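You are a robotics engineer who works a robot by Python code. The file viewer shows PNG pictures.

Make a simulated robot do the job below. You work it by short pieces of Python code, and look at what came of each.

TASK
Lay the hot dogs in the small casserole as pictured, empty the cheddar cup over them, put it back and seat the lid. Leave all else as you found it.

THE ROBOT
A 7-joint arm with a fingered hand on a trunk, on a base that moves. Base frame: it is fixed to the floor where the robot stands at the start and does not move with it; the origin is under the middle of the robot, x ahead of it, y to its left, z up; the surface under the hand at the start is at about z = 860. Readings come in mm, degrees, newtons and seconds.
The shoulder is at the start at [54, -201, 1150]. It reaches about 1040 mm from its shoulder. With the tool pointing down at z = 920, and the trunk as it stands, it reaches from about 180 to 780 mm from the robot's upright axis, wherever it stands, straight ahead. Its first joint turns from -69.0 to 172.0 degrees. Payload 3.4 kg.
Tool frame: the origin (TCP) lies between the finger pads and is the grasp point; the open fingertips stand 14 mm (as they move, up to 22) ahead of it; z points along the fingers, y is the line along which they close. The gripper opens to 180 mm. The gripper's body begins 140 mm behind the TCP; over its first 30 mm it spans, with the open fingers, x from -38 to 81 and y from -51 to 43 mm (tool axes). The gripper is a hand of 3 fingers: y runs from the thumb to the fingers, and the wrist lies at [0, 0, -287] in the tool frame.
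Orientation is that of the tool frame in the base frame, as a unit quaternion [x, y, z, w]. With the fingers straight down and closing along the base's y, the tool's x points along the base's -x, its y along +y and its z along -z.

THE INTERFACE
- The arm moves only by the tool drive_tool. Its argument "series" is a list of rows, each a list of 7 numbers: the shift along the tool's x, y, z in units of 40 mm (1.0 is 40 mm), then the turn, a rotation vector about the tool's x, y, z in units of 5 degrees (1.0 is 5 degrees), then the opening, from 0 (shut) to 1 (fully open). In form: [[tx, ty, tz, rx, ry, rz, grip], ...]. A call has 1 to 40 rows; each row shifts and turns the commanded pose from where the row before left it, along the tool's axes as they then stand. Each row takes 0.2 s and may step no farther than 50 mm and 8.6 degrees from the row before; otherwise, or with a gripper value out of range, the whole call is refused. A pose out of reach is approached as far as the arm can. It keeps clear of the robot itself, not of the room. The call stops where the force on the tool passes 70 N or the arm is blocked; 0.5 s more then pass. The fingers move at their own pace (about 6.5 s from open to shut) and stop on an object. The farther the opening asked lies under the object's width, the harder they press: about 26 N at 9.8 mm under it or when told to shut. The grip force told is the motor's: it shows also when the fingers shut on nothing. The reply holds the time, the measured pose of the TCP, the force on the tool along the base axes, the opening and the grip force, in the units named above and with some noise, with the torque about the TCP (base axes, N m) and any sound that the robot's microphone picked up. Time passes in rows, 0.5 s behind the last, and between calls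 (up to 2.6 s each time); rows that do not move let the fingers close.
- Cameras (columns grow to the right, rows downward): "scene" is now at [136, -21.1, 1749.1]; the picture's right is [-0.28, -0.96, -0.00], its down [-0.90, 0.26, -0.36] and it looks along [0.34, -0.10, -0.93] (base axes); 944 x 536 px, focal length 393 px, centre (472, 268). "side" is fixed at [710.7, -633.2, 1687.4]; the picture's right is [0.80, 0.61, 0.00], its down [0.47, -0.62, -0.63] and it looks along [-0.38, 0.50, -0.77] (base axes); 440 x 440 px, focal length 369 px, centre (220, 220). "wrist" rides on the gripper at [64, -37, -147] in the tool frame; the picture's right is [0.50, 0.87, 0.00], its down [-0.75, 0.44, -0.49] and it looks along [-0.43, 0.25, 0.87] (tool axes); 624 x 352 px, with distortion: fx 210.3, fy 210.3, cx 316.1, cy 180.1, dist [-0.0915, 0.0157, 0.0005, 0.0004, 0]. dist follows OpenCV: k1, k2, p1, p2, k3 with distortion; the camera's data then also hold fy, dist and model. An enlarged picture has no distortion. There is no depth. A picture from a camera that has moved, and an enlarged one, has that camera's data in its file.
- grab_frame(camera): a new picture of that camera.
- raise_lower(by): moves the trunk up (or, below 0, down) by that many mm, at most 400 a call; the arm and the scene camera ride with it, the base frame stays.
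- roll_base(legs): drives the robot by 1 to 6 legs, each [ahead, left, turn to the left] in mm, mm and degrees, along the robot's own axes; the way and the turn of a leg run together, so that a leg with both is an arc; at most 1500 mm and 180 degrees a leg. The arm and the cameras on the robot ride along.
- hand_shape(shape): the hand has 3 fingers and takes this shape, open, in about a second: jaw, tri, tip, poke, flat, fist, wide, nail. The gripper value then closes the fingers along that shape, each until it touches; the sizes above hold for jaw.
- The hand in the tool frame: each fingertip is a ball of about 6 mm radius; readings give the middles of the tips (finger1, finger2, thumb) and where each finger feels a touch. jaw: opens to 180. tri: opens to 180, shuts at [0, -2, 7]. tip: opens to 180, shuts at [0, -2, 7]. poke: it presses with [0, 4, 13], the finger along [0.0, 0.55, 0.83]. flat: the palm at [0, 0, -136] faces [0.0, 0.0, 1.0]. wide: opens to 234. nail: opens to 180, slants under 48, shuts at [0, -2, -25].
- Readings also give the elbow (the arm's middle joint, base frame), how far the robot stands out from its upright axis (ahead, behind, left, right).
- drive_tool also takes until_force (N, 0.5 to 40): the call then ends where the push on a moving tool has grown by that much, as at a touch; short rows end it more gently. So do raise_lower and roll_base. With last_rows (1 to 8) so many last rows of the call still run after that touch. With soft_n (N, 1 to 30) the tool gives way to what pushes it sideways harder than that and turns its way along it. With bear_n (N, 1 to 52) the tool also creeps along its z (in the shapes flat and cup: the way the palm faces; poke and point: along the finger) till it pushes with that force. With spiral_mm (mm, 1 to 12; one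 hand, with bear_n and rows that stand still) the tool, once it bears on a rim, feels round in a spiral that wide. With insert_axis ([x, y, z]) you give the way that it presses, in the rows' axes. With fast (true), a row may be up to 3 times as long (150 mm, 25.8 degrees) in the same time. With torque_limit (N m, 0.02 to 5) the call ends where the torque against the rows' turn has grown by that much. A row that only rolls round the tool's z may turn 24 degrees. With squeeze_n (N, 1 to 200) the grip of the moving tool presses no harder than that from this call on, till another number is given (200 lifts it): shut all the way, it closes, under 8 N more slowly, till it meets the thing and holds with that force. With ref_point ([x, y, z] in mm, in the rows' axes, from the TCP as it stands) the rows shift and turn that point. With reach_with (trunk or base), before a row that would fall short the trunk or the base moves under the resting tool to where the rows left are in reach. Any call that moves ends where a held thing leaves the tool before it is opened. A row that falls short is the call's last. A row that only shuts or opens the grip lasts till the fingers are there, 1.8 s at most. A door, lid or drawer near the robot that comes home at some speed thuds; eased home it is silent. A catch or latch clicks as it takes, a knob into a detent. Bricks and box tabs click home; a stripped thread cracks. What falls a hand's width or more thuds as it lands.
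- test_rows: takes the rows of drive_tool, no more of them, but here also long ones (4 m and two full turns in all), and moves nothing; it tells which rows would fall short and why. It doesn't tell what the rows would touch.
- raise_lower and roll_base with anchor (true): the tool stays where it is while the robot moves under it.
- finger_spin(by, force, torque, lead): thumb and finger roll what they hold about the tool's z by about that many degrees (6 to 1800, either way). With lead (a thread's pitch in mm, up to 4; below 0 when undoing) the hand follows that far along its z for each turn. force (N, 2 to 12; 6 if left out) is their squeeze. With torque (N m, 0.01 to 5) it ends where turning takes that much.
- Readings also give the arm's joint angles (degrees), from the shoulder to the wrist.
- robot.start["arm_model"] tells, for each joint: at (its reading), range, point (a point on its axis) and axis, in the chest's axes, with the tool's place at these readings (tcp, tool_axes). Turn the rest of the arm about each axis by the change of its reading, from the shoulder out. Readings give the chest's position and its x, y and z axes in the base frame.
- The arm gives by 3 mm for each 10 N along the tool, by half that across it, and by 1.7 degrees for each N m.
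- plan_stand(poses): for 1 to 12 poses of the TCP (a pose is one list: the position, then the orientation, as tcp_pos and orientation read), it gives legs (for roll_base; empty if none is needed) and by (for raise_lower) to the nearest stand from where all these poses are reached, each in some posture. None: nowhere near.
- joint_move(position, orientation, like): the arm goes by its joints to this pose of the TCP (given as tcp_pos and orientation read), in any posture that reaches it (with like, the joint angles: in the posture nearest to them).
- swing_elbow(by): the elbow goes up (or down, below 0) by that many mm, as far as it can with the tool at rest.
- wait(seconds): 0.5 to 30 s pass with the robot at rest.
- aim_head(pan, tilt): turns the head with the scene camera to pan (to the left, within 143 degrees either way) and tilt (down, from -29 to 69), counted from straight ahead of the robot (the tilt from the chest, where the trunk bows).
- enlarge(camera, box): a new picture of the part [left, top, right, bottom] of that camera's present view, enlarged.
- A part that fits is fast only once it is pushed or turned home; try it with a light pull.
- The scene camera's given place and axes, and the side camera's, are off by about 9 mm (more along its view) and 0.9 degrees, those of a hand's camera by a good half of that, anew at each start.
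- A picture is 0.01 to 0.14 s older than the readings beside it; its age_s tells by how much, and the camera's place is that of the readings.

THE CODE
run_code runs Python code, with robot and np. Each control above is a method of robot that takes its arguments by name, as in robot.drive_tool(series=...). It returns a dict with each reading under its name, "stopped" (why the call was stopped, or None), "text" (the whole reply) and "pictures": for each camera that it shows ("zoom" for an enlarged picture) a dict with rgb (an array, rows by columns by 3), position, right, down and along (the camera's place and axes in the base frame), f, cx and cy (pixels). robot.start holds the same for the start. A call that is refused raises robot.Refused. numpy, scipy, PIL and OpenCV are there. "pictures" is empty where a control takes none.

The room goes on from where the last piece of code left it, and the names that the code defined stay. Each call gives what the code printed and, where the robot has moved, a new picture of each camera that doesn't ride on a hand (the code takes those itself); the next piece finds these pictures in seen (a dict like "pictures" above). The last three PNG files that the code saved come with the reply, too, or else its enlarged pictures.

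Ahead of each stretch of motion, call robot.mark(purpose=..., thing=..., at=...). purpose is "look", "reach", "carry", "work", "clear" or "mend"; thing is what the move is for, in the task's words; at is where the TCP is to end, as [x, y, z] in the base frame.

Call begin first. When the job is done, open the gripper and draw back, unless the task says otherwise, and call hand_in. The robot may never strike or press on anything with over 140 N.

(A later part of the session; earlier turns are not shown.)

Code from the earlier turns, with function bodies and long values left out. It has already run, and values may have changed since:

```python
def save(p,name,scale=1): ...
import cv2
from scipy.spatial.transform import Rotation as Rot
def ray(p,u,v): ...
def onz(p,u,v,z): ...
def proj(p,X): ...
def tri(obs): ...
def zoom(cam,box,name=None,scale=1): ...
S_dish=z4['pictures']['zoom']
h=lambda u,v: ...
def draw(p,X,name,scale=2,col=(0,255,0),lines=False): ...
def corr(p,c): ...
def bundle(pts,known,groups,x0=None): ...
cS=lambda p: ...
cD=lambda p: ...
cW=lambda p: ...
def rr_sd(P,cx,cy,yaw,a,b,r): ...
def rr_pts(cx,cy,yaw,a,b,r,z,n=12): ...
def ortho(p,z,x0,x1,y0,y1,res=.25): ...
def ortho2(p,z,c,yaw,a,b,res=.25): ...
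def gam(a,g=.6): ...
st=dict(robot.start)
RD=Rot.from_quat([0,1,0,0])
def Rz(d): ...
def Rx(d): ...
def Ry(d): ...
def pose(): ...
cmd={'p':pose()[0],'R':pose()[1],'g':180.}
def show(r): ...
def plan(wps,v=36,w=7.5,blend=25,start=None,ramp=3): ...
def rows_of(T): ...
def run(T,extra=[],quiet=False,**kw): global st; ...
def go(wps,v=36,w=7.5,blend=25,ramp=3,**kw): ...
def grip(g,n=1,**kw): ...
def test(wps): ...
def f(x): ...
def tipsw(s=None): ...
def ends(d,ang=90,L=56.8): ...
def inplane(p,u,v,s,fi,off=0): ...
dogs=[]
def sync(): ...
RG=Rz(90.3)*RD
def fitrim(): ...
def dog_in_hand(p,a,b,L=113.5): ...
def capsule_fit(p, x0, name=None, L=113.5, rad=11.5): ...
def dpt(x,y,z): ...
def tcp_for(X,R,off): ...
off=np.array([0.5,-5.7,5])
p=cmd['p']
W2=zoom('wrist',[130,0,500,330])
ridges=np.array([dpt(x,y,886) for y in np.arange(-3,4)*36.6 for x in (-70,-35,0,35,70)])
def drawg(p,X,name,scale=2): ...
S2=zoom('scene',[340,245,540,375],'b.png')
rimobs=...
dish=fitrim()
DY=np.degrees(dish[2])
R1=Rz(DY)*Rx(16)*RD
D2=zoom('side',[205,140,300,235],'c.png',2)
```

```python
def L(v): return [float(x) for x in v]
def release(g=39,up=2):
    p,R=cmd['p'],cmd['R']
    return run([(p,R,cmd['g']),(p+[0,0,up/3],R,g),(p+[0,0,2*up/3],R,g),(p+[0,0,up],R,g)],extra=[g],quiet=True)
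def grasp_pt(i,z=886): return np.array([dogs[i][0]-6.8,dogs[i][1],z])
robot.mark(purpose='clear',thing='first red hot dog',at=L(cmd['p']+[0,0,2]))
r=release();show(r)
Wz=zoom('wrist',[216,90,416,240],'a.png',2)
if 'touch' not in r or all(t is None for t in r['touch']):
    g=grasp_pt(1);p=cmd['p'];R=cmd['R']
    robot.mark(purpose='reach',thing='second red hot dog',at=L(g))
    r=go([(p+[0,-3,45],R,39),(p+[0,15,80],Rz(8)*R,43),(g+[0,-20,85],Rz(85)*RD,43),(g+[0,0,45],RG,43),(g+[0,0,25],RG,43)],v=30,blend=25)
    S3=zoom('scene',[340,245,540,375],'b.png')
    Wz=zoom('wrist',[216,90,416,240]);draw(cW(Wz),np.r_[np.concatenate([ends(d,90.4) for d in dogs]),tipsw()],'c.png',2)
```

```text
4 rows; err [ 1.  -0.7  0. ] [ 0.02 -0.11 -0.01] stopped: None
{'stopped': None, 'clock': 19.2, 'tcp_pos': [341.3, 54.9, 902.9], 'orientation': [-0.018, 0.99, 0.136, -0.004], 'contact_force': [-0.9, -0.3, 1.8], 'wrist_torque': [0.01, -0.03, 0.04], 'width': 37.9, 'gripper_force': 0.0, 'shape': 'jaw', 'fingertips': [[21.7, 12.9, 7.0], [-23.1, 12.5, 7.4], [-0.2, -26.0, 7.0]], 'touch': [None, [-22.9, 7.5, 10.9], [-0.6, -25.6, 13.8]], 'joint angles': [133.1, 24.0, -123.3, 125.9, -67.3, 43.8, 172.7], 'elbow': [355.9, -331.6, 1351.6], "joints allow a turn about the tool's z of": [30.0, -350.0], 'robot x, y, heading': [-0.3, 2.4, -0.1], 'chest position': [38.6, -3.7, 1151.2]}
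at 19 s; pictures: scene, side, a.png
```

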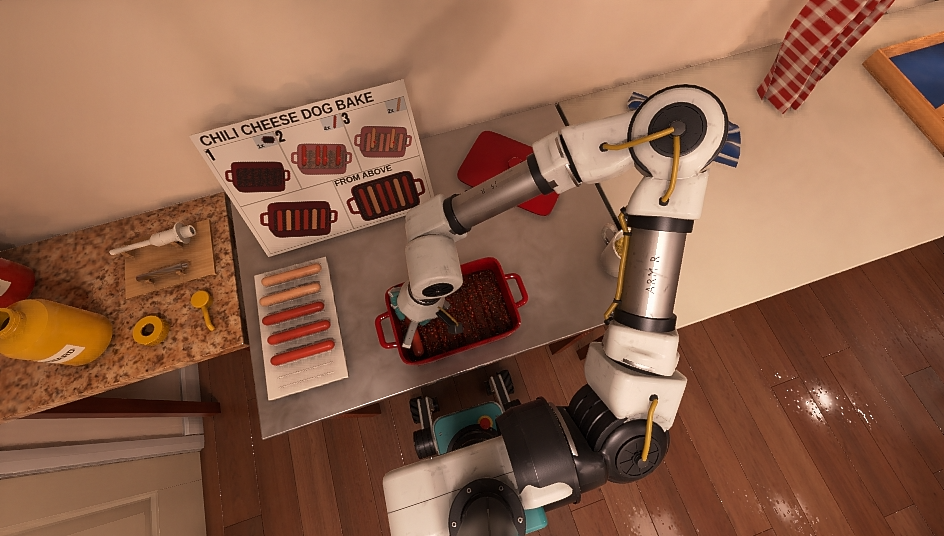

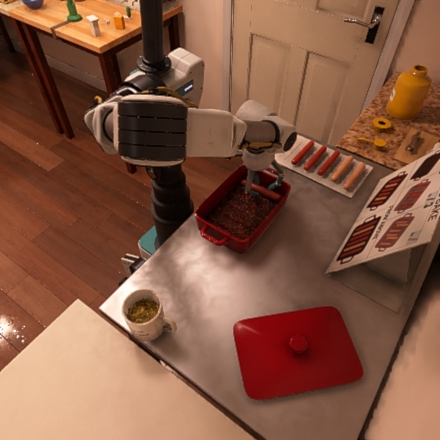

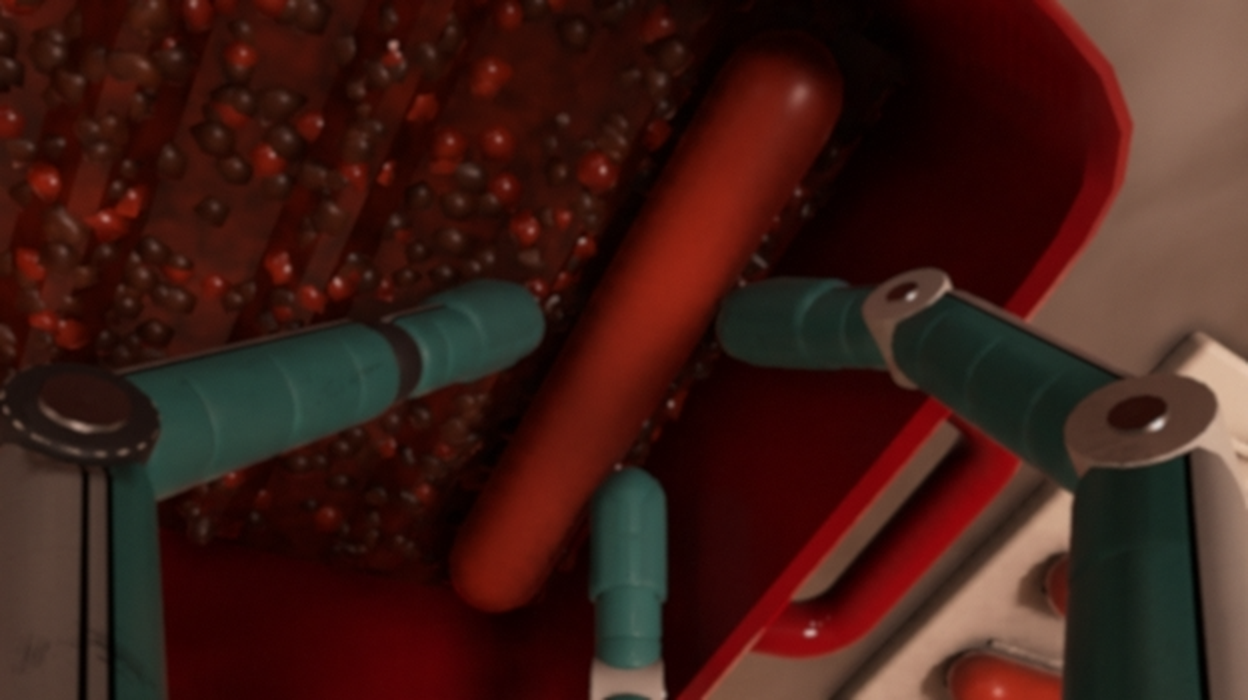

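```python
g=grasp_pt(1);p=cmd['p'];R=cmd['R']
robot.mark(purpose='reach',thing='second red hot dog',at=L(g))
r=go([(p+[0,-6,45],R,39),(p+[0,15,80],Rz(8)*R,43),(g+[0,-20,85],Rz(85)*RD,43),(g+[0,0,45],RG,43),(g+[0,0,25],RG,43)],v=30,blend=25)
S3=zoom('scene',[340,245,540,375],'b.png')
Wz=zoom('wrist',[216,90,416,240]);draw(cW(Wz),np.r_[np.concatenate([ends(d,90.4) for d in dogs]),tipsw()],'c.png',2)
D3=zoom('side',[185,150,300,265],'a.png',2)
```

```text
{'stopped': None, 'clock': 24.0, 'tcp_pos': [344.2, 290.2, 911.5], 'orientation': [0.708, -0.706, -0.002, -0.004], 'contact_force': [-0.2, -0.1, -0.2], 'wrist_torque': [0.01, 0.0, 0.0], 'width': 42.8, 'gripper_force': 0.1, 'shape': 'jaw', 'fingertips': [[24.2, 14.1, 7.6], [-23.4, 14.2, 6.4], [0.0, -26.8, 6.5]], 'joint angles': [120.6, -17.8, -104.9, 80.5, -63.0, 73.0, 91.0], 'elbow': [383.4, -55.1, 1291.1], "joints allow a turn about the tool's z of": [90.0, -260.0], 'robot x, y, heading': [-0.3, 2.4, -0.1], 'chest position': [38.3, 1.1, 1152.2]}
18 rows; err [ 0.73 -3.14  0.5 ] [ 0.49 -0.16 -0.14] stopped: None
at 24 s; pictures: scene, side, b.png, c.png, a.png
```

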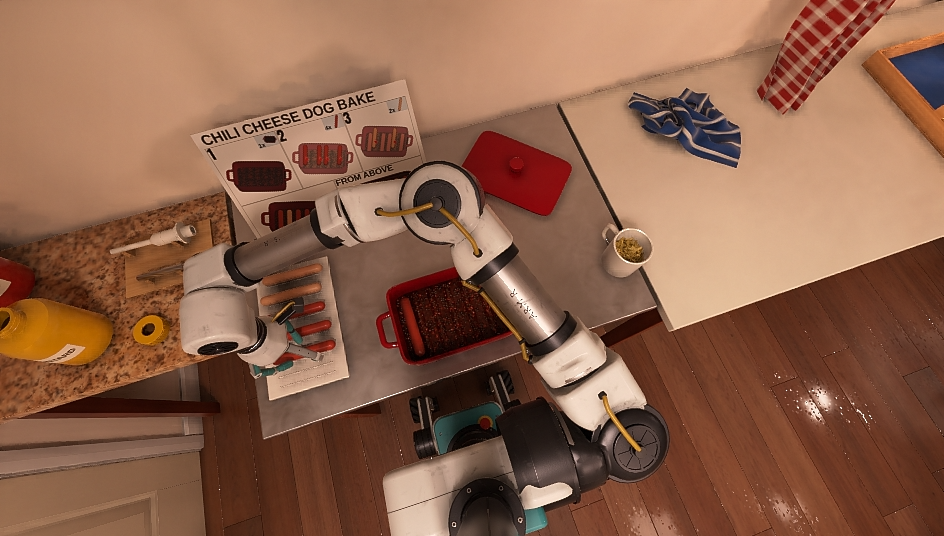

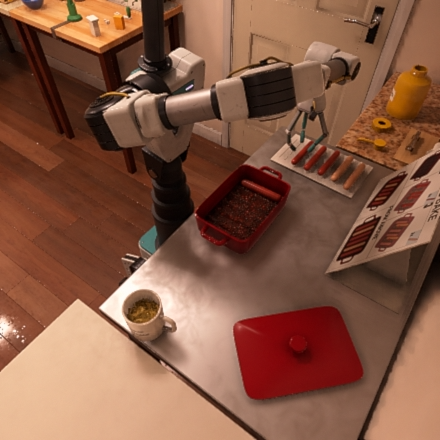

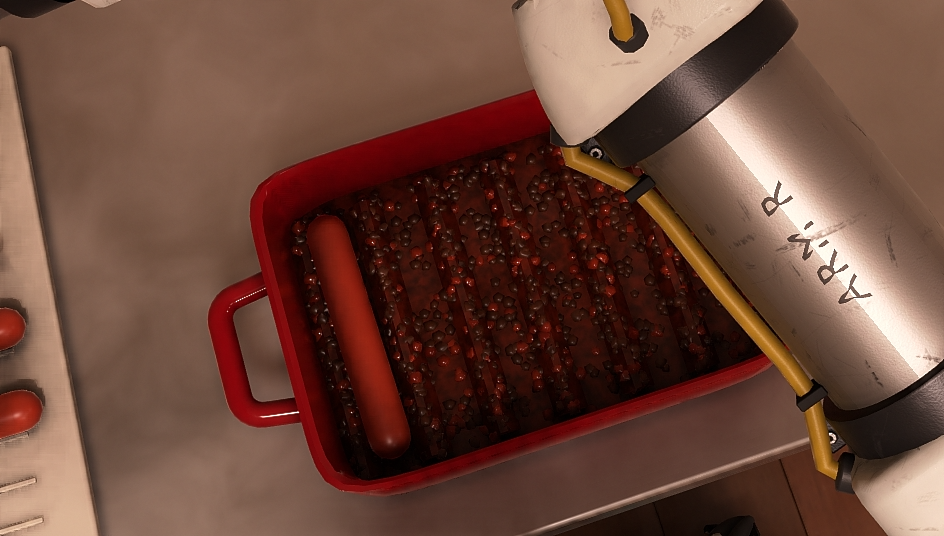

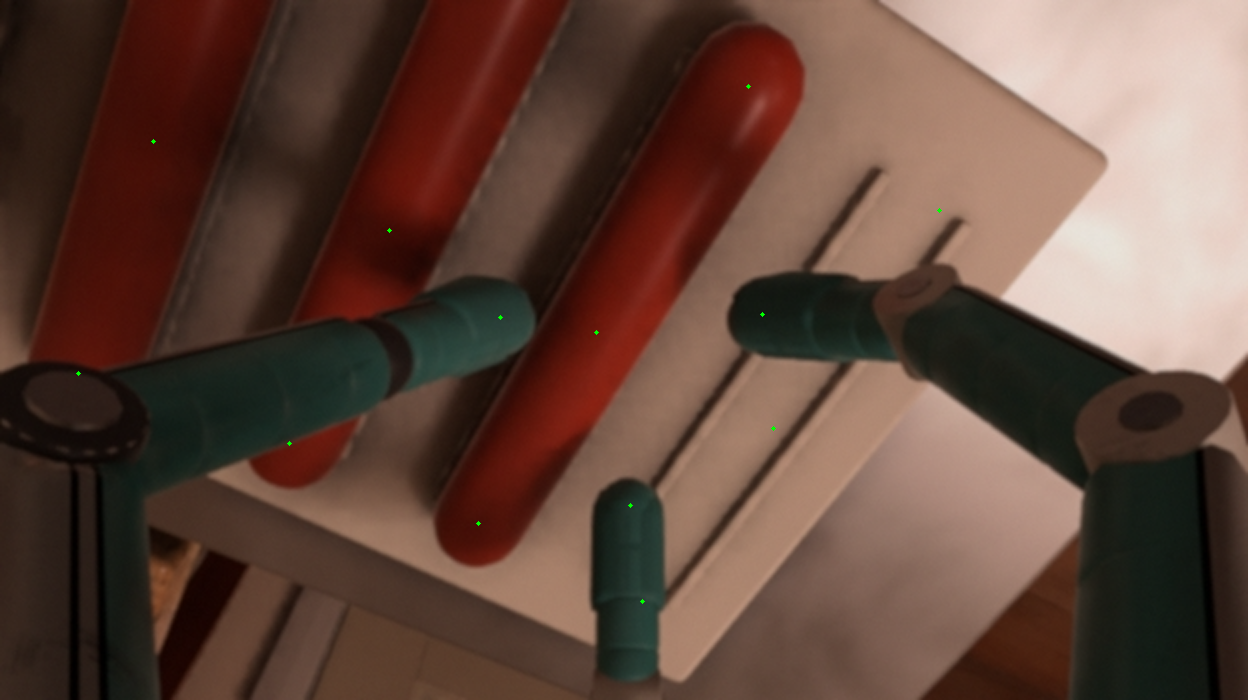

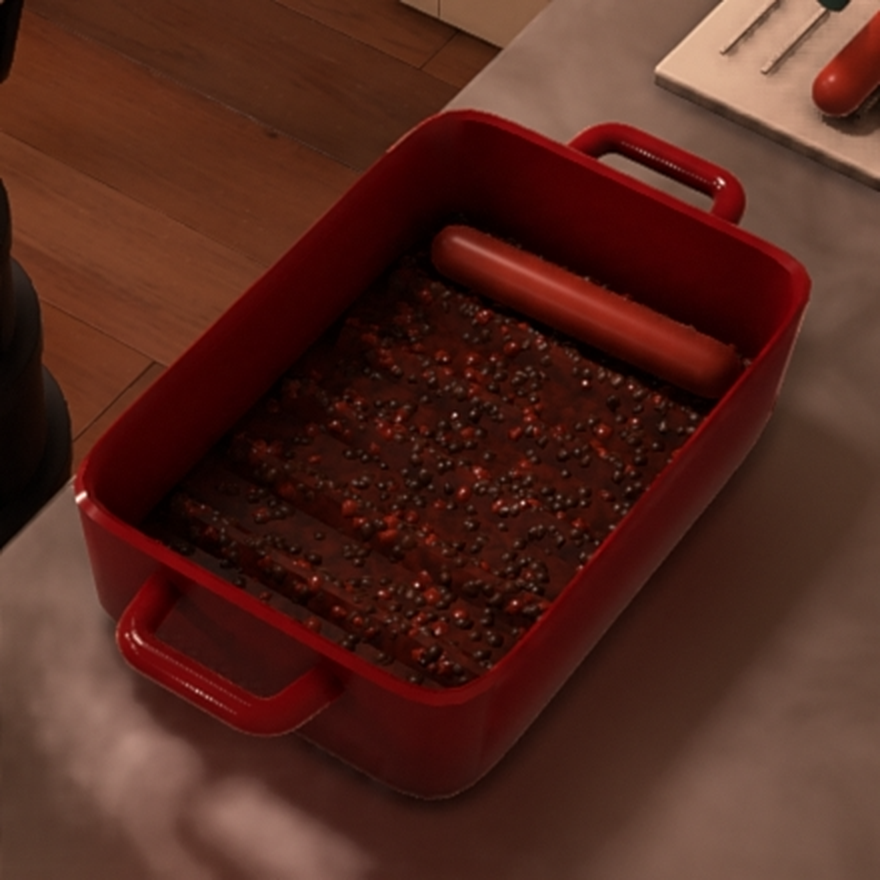

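```python
A=tri([(cS(S3),328,235),(cD(D3),455/2,252/2*1)]);
a=tri([(cS(S3),390,438),(cD(D3),455/2,251/2)]);b=tri([(cS(S3),327,235),(cD(D3),717/2,368/2)]);print(a,b,Rz(-DY).apply((a[0]+b[0])/2-np.r_[dish[:2],0]))
def held(r): return 'touch' in r and sum(t is not None for t in r['touch'])==3 and 22<r['width']<34
def pick(i):
    sync();g=grasp_pt(i)
    r=go([(g,RG,43)],v=8,blend=0,ramp=2,quiet=True)
    assert not r['stopped'] and np.linalg.norm(r['contact_force'])<4,r['text']
    r=grip(20,n=1,squeeze_n=8)
    assert held(r)
    t=np.array(r['touch']);return np.array([pose()[1].inv().apply(dogs[i]-pose()[0])[0],((t[0,1]+t[1,1])/2+t[2,1])/2,4.5])
off=pick(1);print(off)
R6=Rz(DY+180)*Rx(15)*RD
robot.mark(purpose='carry',thing='second red hot dog',at=L(tcp_for(dpt(0,-89.5,896),R6,off)))
p=cmd['p']
r=go([(p+[0,0,40],RG,20),(p+[0,-30,95],Rz(95)*RD,20),(tcp_for(dpt(0,-70,975),R6,off),Rz(-5)*R6,20),(tcp_for(dpt(0,-87,945),R6,off),R6,20)],v=32,blend=25)
W4=zoom('wrist',[130,0,500,330]);st4=st
ridges=np.array([dpt(x,y,882) for y in np.arange(-3,4)*36.6 for x in (-70,-35,0,35,70)])
drawg(cW(W4),np.r_[rr_pts(*dish),ridges],'a.png',2)
S4=zoom('scene',[340,245,540,375],'b.png')
D4=zoom('side',[185,150,300,265],'c.png',2)
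```

```text
(array([282.57,  53.38, 889.91]), [0.1, 0.1]) (array([397.57,  61.49, 889.93]), [1.2, 1.2]) [  1.07  94.33 889.92]
5 rows; err [-1.07  3.16  0.6 ] [-0.16 -0.    0.02] stopped: None
{'stopped': None, 'clock': 26.6, 'tcp_pos': [342.4, 296.1, 886.4], 'orientation': [0.709, -0.705, 0.001, 0.001], 'contact_force': [-0.1, 0.2, -0.4], 'mean force': [0.23, -0.23, 0.26], 'wrist_torque': [0.02, 0.01, -0.02], 'width': 28.5, 'gripper_force': 8.4, 'shape': 'jaw', 'fingertips': [[11.0, 8.1, 5.1], [-11.5, 10.5, 6.0], [-0.4, -19.0, 5.8]], 'touch': [[11.1, 5.2, 5.2], [-11.7, 4.6, 4.8], [0.2, -15.7, 5.8]], 'joint angles': [118.7, -19.5, -106.8, 79.4, -63.9, 71.8, 91.2], 'elbow': [379.7, -45.4, 1273.9], "joints allow a turn about the tool's z of": [80.0, -260.0], 'robot x, y, heading': [-0.3, 2.4, -0.1], 'chest position': [38.3, 1.3, 1152.2]}
1 rows; err [-1.07  2.76  0.4 ] [-0.16 -0.    0.02] stopped: None
[ 2.79 -5.4   4.5 ]
{'stopped': None, 'clock': 31.6, 'tcp_pos': [343.4, -124.2, 953.9], 'orientation': [0.991, 0.018, 0.001, 0.133], 'contact_force': [0.3, 0.2, -0.6], 'wrist_torque': [0.01, 0.05, -0.01], 'width': 28.5, 'gripper_force': 7.8, 'shape': 'jaw', 'fingertips': [[11.0, 8.1, 5.1], [-12.0, 8.7, 5.0], [-0.6, -20.4, 6.7]], 'touch': [[11.2, 4.8, 5.4], [-11.7, 4.7, 5.4], [0.4, -15.9, 5.8]], 'joint angles': [116.3, 35.6, -96.8, 126.6, -75.1, 100.0, -2.9], 'elbow': [365.6, -399.3, 1259.3], "joints allow a turn about the tool's z of": [200.0, -170.0], 'robot x, y, heading': [-0.3, 2.4, -0.1], 'chest position': [38.0, -3.9, 1151.3]}
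18 rows; err [0.73 3.76 3.16] [-0.29  0.15  0.06] stopped: None
at 32 s; pictures: scene, side, a.png, b.png, c.png
```

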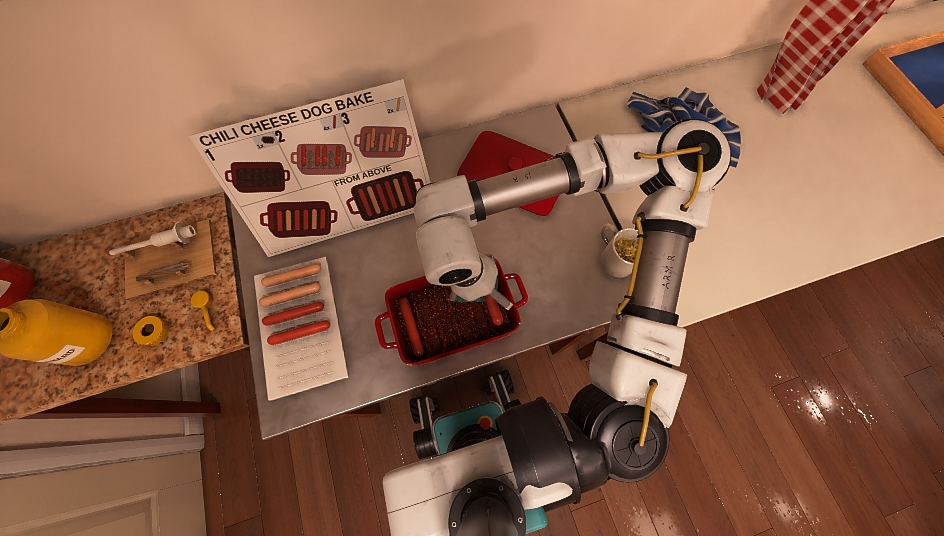

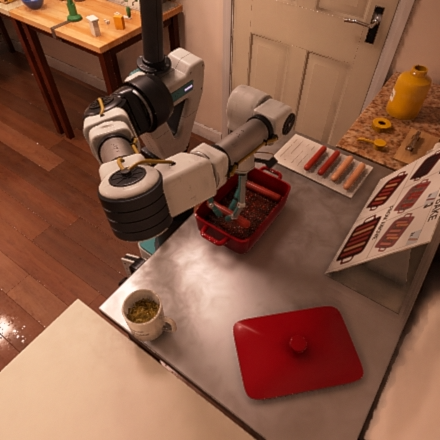

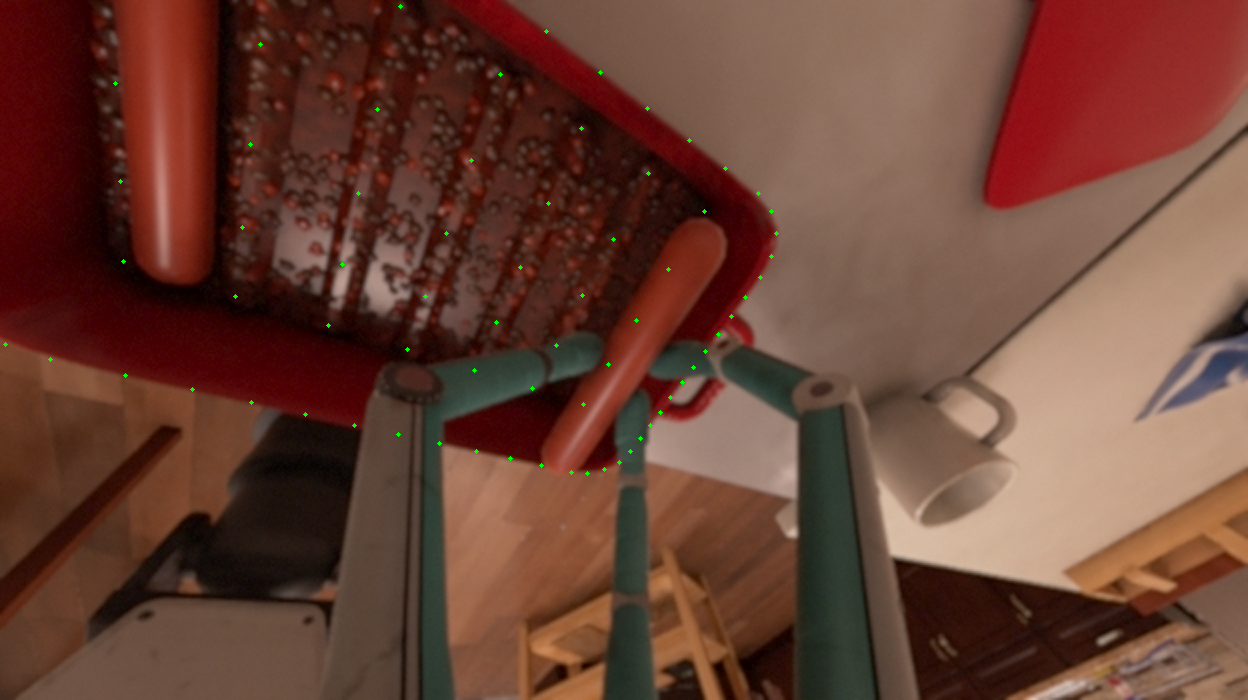

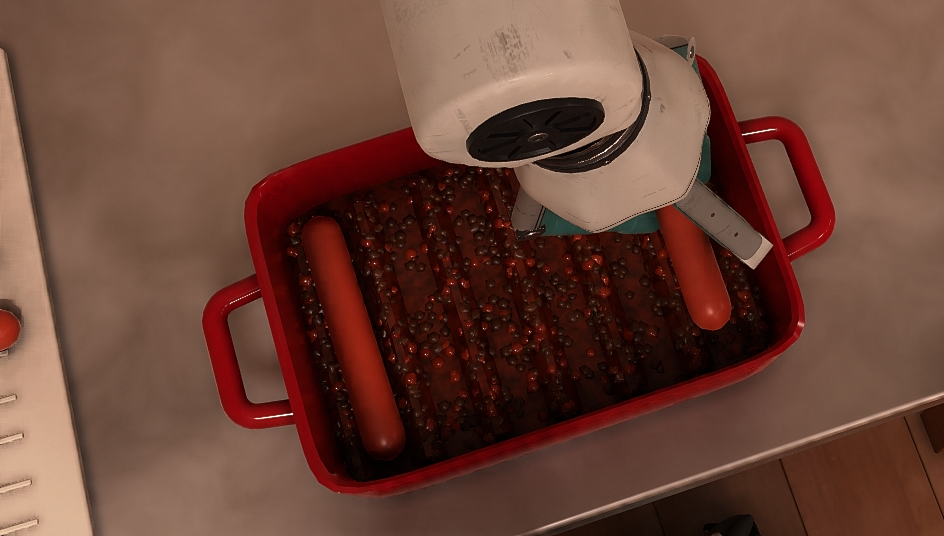

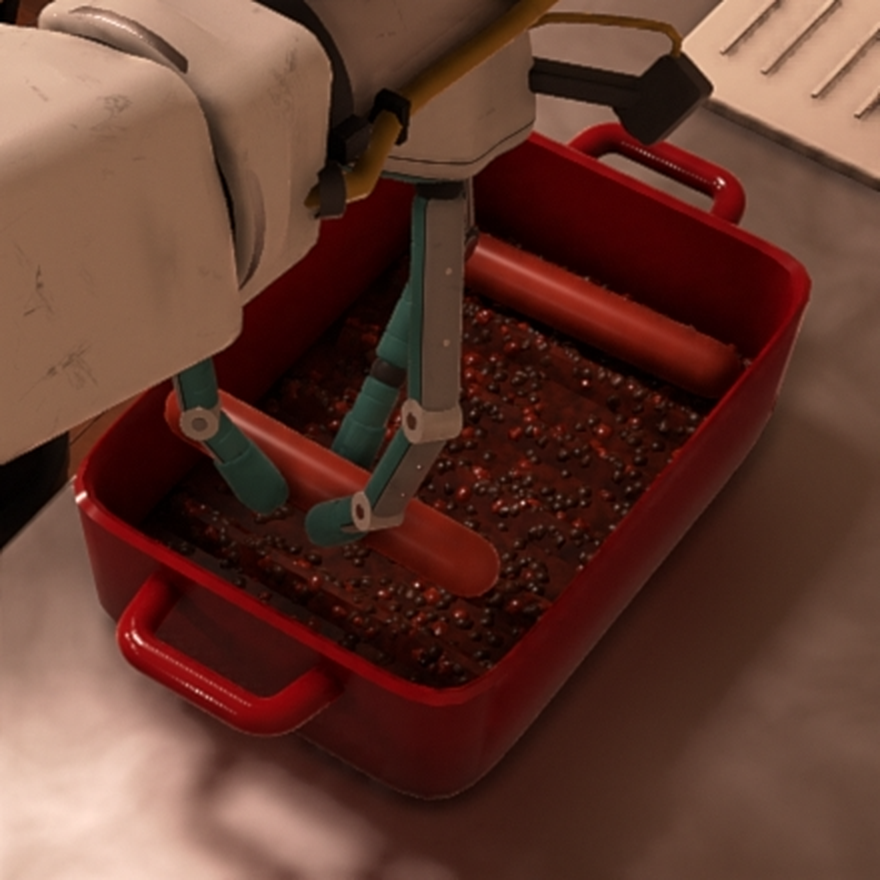

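```python
W_cup4=zoom('wrist',[410,165,550,275],'a.png',2)
W_lid4=zoom('wrist',[440,0,624,120])
cmd['p']=cmd['p']+[-.5,2.9,0.8]
r=go([(tcp_for(dpt(0,-88,912),R6,off),R6,20),(tcp_for(dpt(0,-88.5,896),R6,off),R6,20)],v=5,blend=5,ramp=1,until_force=2.5)
print(tipsw(),Rz(-DY).apply(pose()[0]+pose()[1].apply(off)-np.r_[dish[:2],0]))
if (pose()[0]+pose()[1].apply(off))[2]<900:
    robot.mark(purpose='clear',thing='second red hot dog',at=L(cmd['p']+[0,0,2]))
    r=release();show(r)
Wz=zoom('wrist',[216,90,416,240],'b.png',2)
```

```text
{'stopped': None, 'clock': 34.1, 'tcp_pos': [342.2, -130.3, 902.9], 'orientation': [0.991, 0.018, 0.001, 0.133], 'contact_force': [-0.3, 0.3, -0.6], 'wrist_torque': [-0.01, 0.01, 0.03], 'width': 26.7, 'gripper_force': 7.9, 'shape': 'jaw', 'fingertips': [[10.6, 8.8, 5.1], [-11.1, 8.9, 4.8], [-0.3, -18.6, 6.0]], 'touch': [[10.3, 5.2, 4.4], [-10.8, 5.4, 4.8], [0.0, -16.1, 6.3]], 'joint angles': [111.8, 36.1, -100.9, 128.3, -81.8, 96.5, -1.7], 'elbow': [371.2, -401.7, 1231.7], "joints allow a turn about the tool's z of": [190.0, -170.0], 'robot x, y, heading': [-0.3, 2.4, -0.1], 'chest position': [36.9, -4.8, 1153.2]}
10 rows; err [-0.52 -0.84  1.16] [-0.29  0.15  0.06] stopped: None
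[[ 353.14 -139.75  900.27]
 [ 331.45 -140.54  900.65]
 [ 341.28 -113.96  892.21]] [ -0.57 -89.34 897.13]
4 rows; err [ 0.38 -1.34  2.46] [-0.29  0.04  0.08] stopped: None
{'stopped': None, 'clock': 35.9, 'tcp_pos': [343.1, -130.8, 906.2], 'orientation': [0.991, 0.018, 0.002, 0.133], 'contact_force': [-0.7, -1.0, -0.6], 'wrist_torque': [-0.02, 0.0, 0.0], 'width': 39.7, 'gripper_force': 0.1, 'shape': 'jaw', 'fingertips': [[22.3, 13.2, 7.5], [-22.6, 13.4, 7.0], [-0.2, -26.1, 7.1]], 'joint angles': [112.0, 36.2, -100.8, 128.3, -81.7, 96.6, -1.9], 'elbow': [371.5, -403.2, 1235.7], "joints allow a turn about the tool's z of": [190.0, -170.0], 'robot x, y, heading': [-0.3, 2.4, -0.1], 'chest position': [36.7, -4.9, 1153.2]}
at 36 s; pictures: scene, side, a.png, b.png
```

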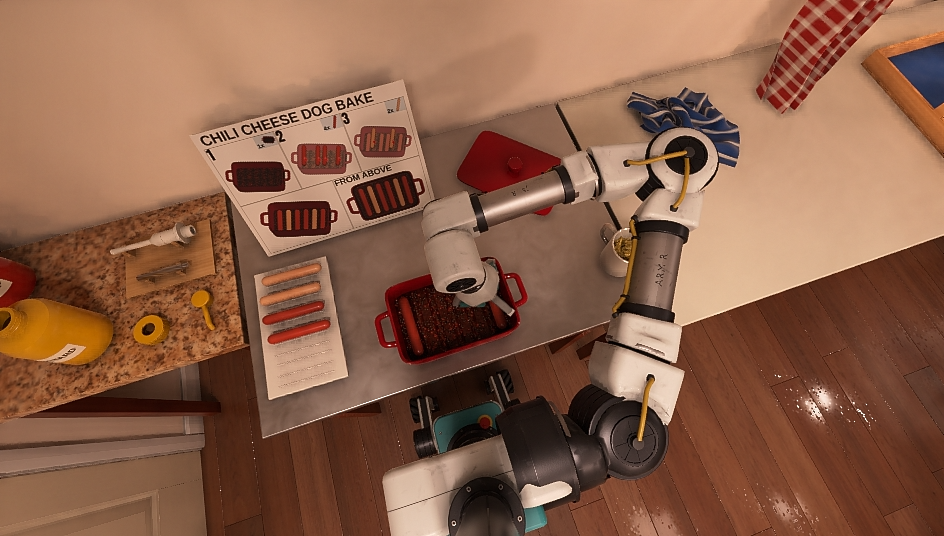

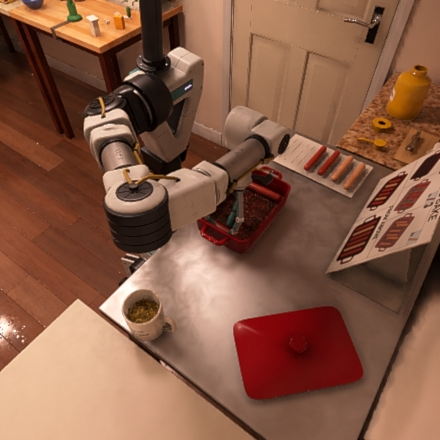

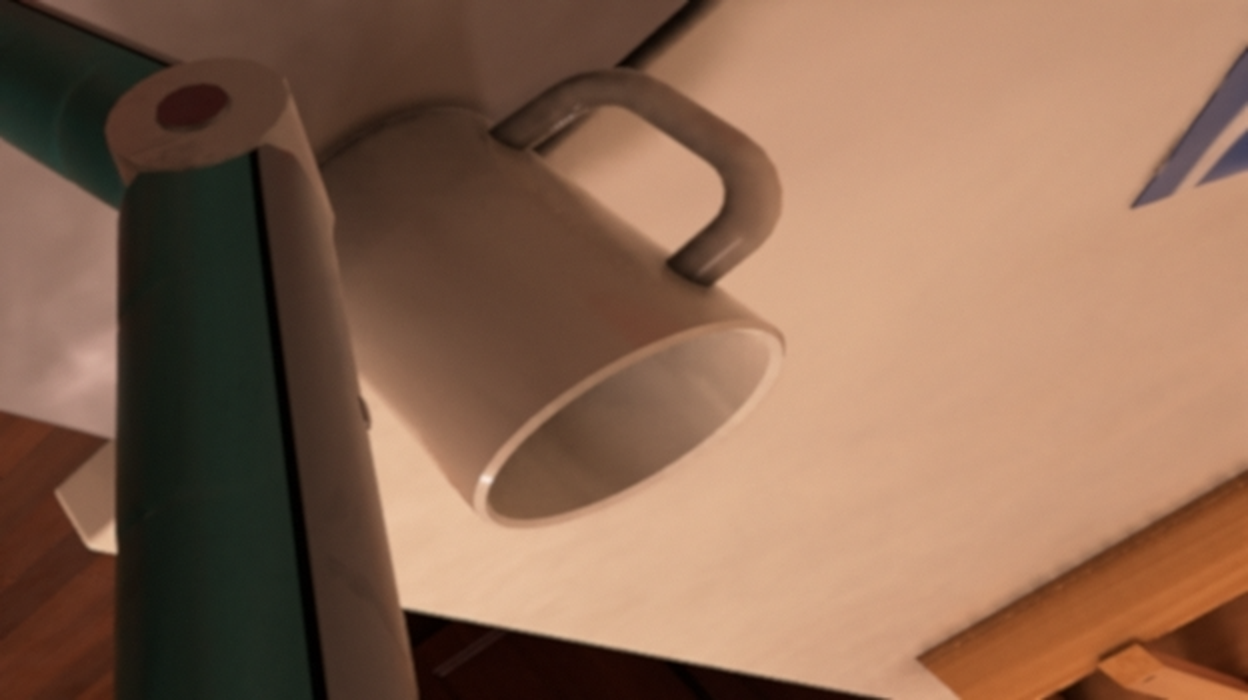

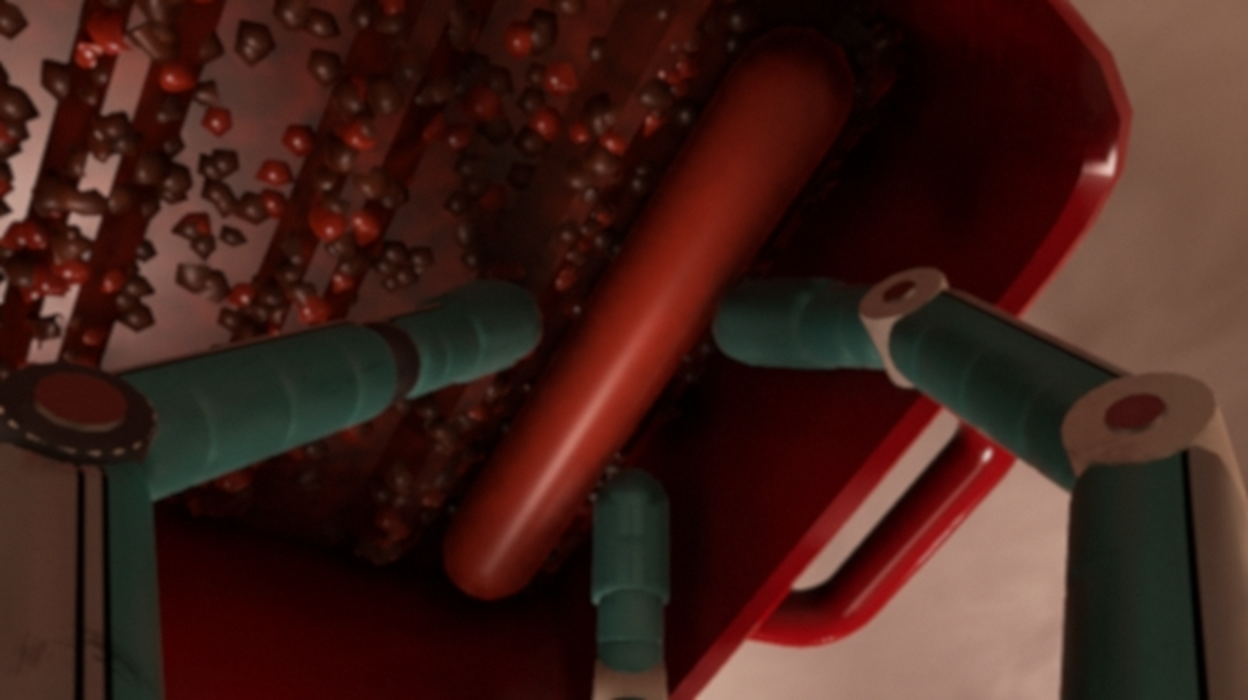

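```python
def fetch(i,name,lean=0):
    g=grasp_pt(i,885.5);p=cmd['p'];R=cmd['R']
    robot.mark(purpose='reach',thing=name,at=L(g))
    Rm=R*Rot.from_rotvec((R.inv()*RG).as_rotvec()*.08);Rn=R*Rot.from_rotvec((R.inv()*RG).as_rotvec()*.95)
    d=(g-p)*[1,1,0];d/=np.linalg.norm(d)
    T=plan([(np.r_[p[0],p[1]+lean,945],R,cmd['g']),(np.r_[(p+20*d)[:2],982],Rm,43),(np.r_[(g-20*d)[:2],972],Rn,43),(g+[0,0,45],RG,43),(g+[0,0,25],RG,43)],v=30,blend=25)
    T+=plan([(g,RG,43)],v=6,blend=0,ramp=1,start=T[-1])[1:]
    r=run(T,quiet=True)
    assert not r['stopped'] and np.linalg.norm(r['contact_force'])<4,r['text']
    r=grip(20,n=1,squeeze_n=8)
    assert held(r)
    t=np.array(r['touch']);return np.array([pose()[1].inv().apply(dogs[i]-pose()[0])[0],((t[0,1]+t[1,1])/2+t[2,1])/2,4.5])
def indish(off): return Rz(-DY).apply(pose()[0]+pose()[1].apply(off)-np.r_[dish[:2],0])
def carry(y,R,off,name,z=892):
    e=tcp_for(dpt(0,y,z),R,off);p=cmd['p'];d=(e-p)*[1,1,0];d/=np.linalg.norm(d)
    robot.mark(purpose='carry',thing=name,at=L(e))
    r=go([(p+[0,0,40],RG,20),(p+30*d+[0,0,95],Rz(95)*RD,20),(np.r_[(e-20*d)[:2],980],Rz(-4)*R,20),(np.r_[e[:2],950],R,20),(np.r_[e[:2],932],R,20)],v=32,blend=20)
    assert held(r);print(indish(off))
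def lay(y,R,off,name,z=892,g=39,up=1):
    r=go([(tcp_for(dpt(0,y,z),R,off),R,20)],v=5,blend=0,ramp=1,until_force=2.5)
    print(indish(off));assert indish(off)[2]<z+5
    robot.mark(purpose='clear',thing=name,at=L(cmd['p']+[0,0,up]))
    r=release(g,up);show(r)
off=fetch(2,'third red hot dog',lean=5);print(off)
R4=Rz(DY+180)*RD
carry(-18.3,R4,off,'third red hot dog')
Wz=zoom('wrist',[130,0,500,330]);drawg(cW(Wz),np.r_[rr_pts(*dish),ridges],'a.png',2)
```

```text
25 rows; err [-0.65 -0.77  0.4 ] [-0.24  0.08 -0.14] stopped: None
{'stopped': None, 'clock': 43.1, 'tcp_pos': [389.0, 294.4, 885.8], 'orientation': [0.708, -0.706, 0.001, 0.002], 'contact_force': [-0.7, 0.2, -0.2], 'mean force': [0.1, 0.04, 0.06], 'wrist_torque': [-0.01, 0.02, 0.0], 'width': 28.7, 'gripper_force': 8.4, 'shape': 'jaw', 'fingertips': [[10.8, 8.8, 4.8], [-11.6, 8.3, 4.1], [0.3, -19.8, 6.2]], 'touch': [[11.0, 4.7, 4.9], [-11.2, 3.9, 4.8], [0.0, -15.9, 6.0]], 'joint angles': [114.9, -18.1, -106.6, 73.1, -66.1, 75.0, 85.2], 'elbow': [393.4, -54.1, 1254.7], "joints allow a turn about the tool's z of": [90.0, -260.0], 'robot x, y, heading': [-0.3, 2.4, -0.1], 'chest position': [37.8, 0.1, 1153.2]}
1 rows; err [-0.65 -0.87  0.3 ] [-0.24  0.08 -0.14] stopped: None
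[-0.87 -5.8   4.5 ]
{'stopped': None, 'clock': 48.1, 'tcp_pos': [345.3, -61.8, 934.6], 'orientation': [1.0, 0.015, -0.001, 0.004], 'contact_force': [0.1, 0.0, -1.0], 'wrist_torque': [-0.01, -0.03, 0.02], 'width': 28.4, 'gripper_force': 7.8, 'shape': 'jaw', 'fingertips': [[10.3, 8.3, 4.7], [-10.7, 9.4, 4.6], [0.3, -19.8, 6.2]], 'touch': [[9.8, 4.1, 5.0], [-11.3, 3.5, 5.3], [-0.3, -16.3, 6.4]], 'joint angles': [111.5, 37.7, -93.2, 127.0, -77.1, 88.4, -3.1], 'elbow': [368.4, -412.1, 1231.3], "joints allow a turn about the tool's z of": [180.0, -170.0], 'robot x, y, heading': [-0.3, 2.4, -0.1], 'chest position': [38.3, -4.9, 1150.3]}
18 rows; err [ 1.31 -0.87  2.6 ] [-0.46  0.11 -0.28] stopped: None
[  1.29 -19.25 930.06]
at 48 s; pictures: scene, side, a.png
```

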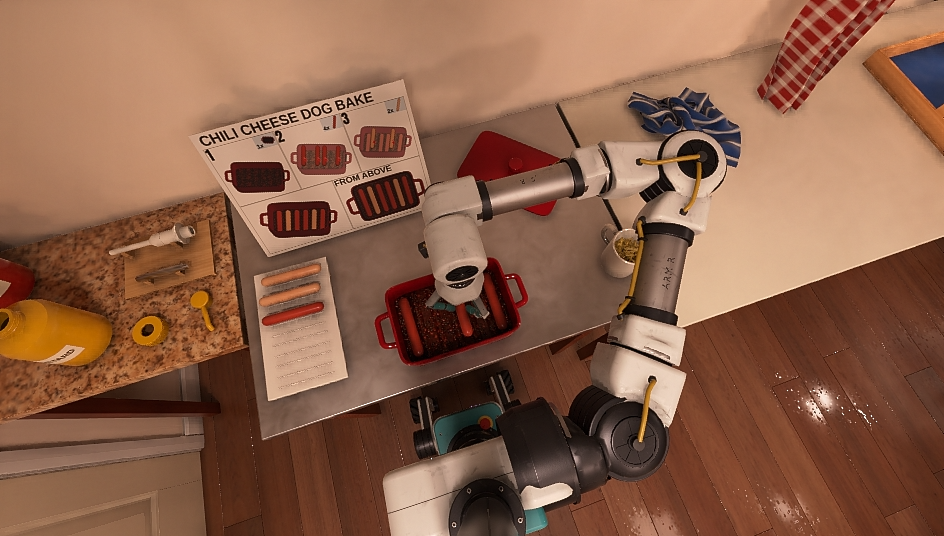

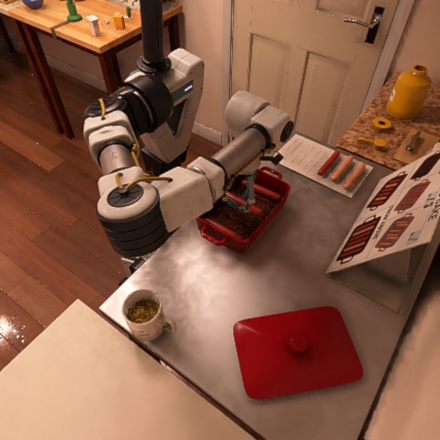

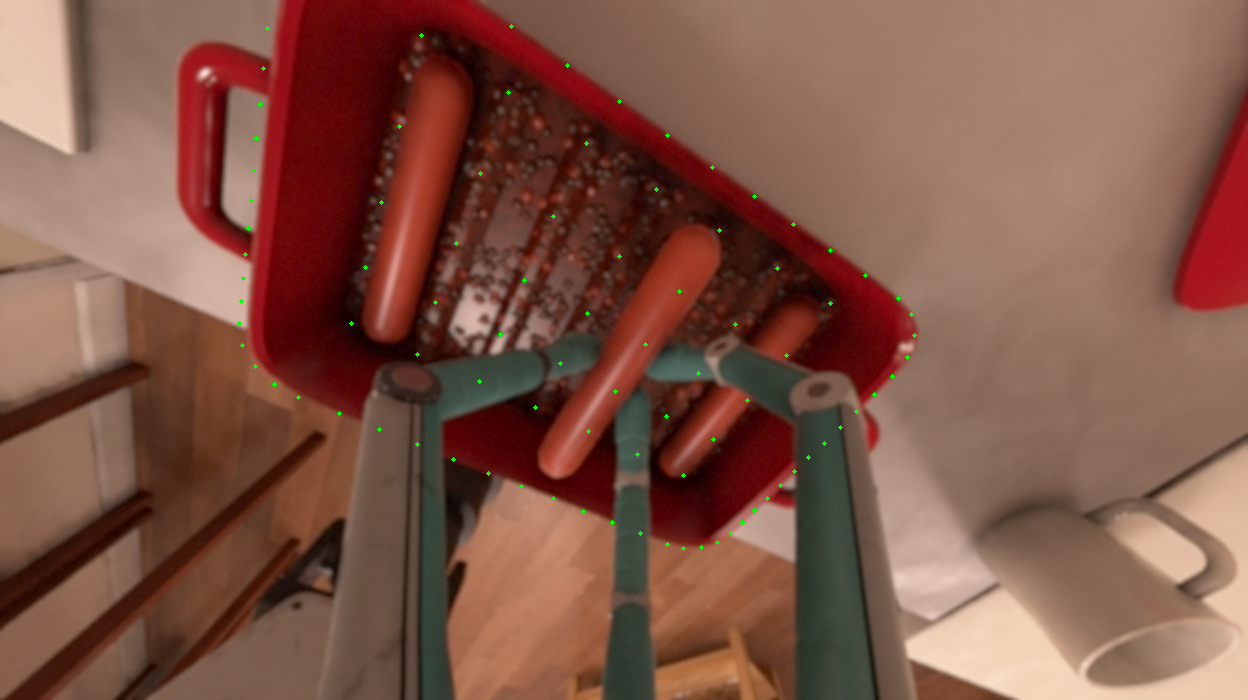

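```python
W5=Wz
lay(-18.3,R4,off,'third red hot dog')
Wz=zoom('wrist',[130,0,500,330],'a.png',1.5)
off=fetch(3,'fourth red hot dog');print(off)
D5=zoom('side',[185,150,300,265],'b.png',2)
R3=Rz(DY+180)*Rx(5)*RD
carry(19.5,R3,off,'fourth red hot dog',z=893)
Wz=zoom('wrist',[130,0,500,330]);drawg(cW(Wz),np.r_[rr_pts(*dish),ridges],'c.png',2)
```

```text
{'stopped': None, 'clock': 50.2, 'tcp_pos': [344.4, -61.9, 897.7], 'orientation': [1.0, 0.016, -0.001, 0.004], 'contact_force': [-0.1, -0.1, -0.4], 'wrist_torque': [-0.04, 0.01, 0.04], 'width': 28.3, 'gripper_force': 8.0, 'shape': 'jaw', 'fingertips': [[10.3, 8.3, 4.7], [-10.7, 9.4, 4.6], [0.3, -19.8, 6.2]], 'touch': [[9.5, 4.3, 4.7], [-11.3, 3.8, 5.1], [-0.3, -15.4, 5.3]], 'joint angles': [108.6, 37.4, -96.6, 127.8, -81.9, 85.5, -2.4], 'elbow': [370.9, -409.9, 1217.2], "joints allow a turn about the tool's z of": [180.0, -170.0], 'robot x, y, heading': [-0.3, 2.4, -0.1], 'chest position': [37.8, -3.9, 1153.6]}
8 rows; err [ 0.41 -0.97  1.2 ] [-0.46  0.11 -0.16] stopped: None
[  0.38 -19.32 893.16]
4 rows; err [ 1.11 -0.87  3.3 ] [-0.46  0.11 -0.28] stopped: None
{'stopped': None, 'clock': 52.0, 'tcp_pos': [345.1, -61.8, 900.8], 'orientation': [1.0, 0.015, -0.001, 0.004], 'contact_force': [0.4, 0.2, -0.7], 'wrist_torque': [0.03, 0.02, 0.03], 'width': 40.2, 'gripper_force': 0.0, 'shape': 'jaw', 'fingertips': [[21.7, 12.9, 6.9], [-21.8, 12.0, 6.6], [-0.4, -26.2, 7.3]], 'joint angles': [108.6, 37.4, -96.5, 127.7, -81.8, 85.5, -2.5], 'elbow': [370.9, -409.9, 1217.2], "joints allow a turn about the tool's z of": [180.0, -170.0], 'robot x, y, heading': [-0.3, 2.4, -0.1], 'chest position': [37.8, -3.8, 1153.6]}
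24 rows; err [0.53 0.38 0.1 ] [-0.16 -0.    0.1 ] stopped: None
{'stopped': None, 'clock': 59.4, 'tcp_pos': [435.5, 302.2, 885.7], 'orientation': [0.71, -0.705, 0.001, 0.001], 'contact_force': [-0.7, -0.9, 1.1], 'mean force': [0.09, 0.03, 0.14], 'wrist_torque': [0.01, -0.02, -0.01], 'width': 25.7, 'gripper_force': 7.6, 'shape': 'jaw', 'fingertips': [[10.2, 9.2, 5.6], [-10.1, 9.4, 5.2], [0.2, -19.9, 7.7]], 'touch': [[10.0, 4.9, 5.0], [-9.7, 4.8, 4.8], [-0.2, -16.3, 7.2]], 'joint angles': [112.8, -18.8, -106.8, 64.6, -66.6, 77.7, 78.2], 'elbow': [396.7, -51.1, 1238.7], "joints allow a turn about the tool's z of": [100.0, -250.0], 'robot x, y, heading': [-0.3, 2.4, -0.1], 'chest position': [38.3, 0.1, 1150.9]}
1 rows; err [0.33 0.08 0.2 ] [-0.16 -0.    0.1 ] stopped: None
[ 0.12 -5.73  4.5 ]
{'stopped': None, 'clock': 64.1, 'tcp_pos': [341.5, -23.2, 934.5], 'orientation': [0.999, 0.017, 0.001, 0.048], 'contact_force': [0.4, 1.0, -0.5], 'wrist_torque': [-0.03, -0.01, -0.02], 'width': 25.0, 'gripper_force': 8.6, 'shape': 'jaw', 'fingertips': [[10.2, 9.2, 5.6], [-10.1, 9.4, 5.2], [0.2, -19.9, 7.7]], 'touch': [[9.9, 4.1, 4.7], [-10.5, 3.6, 4.5], [0.4, -16.6, 6.1]], 'joint angles': [112.3, 26.4, -94.3, 122.1, -76.4, 90.6, 2.8], 'elbow': [402.2, -344.5, 1246.5], "joints allow a turn about the tool's z of": [200.0, -170.0], 'robot x, y, heading': [-0.3, 2.4, -0.1], 'chest position': [38.2, -3.1, 1151.3]}
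18 rows; err [-0.17 -0.51  2.5 ] [-0.5  -0.04 -0.05] stopped: None
[ -0.18  18.96 929.47]
at 64 s; pictures: scene, side, a.png, b.png, c.png
```

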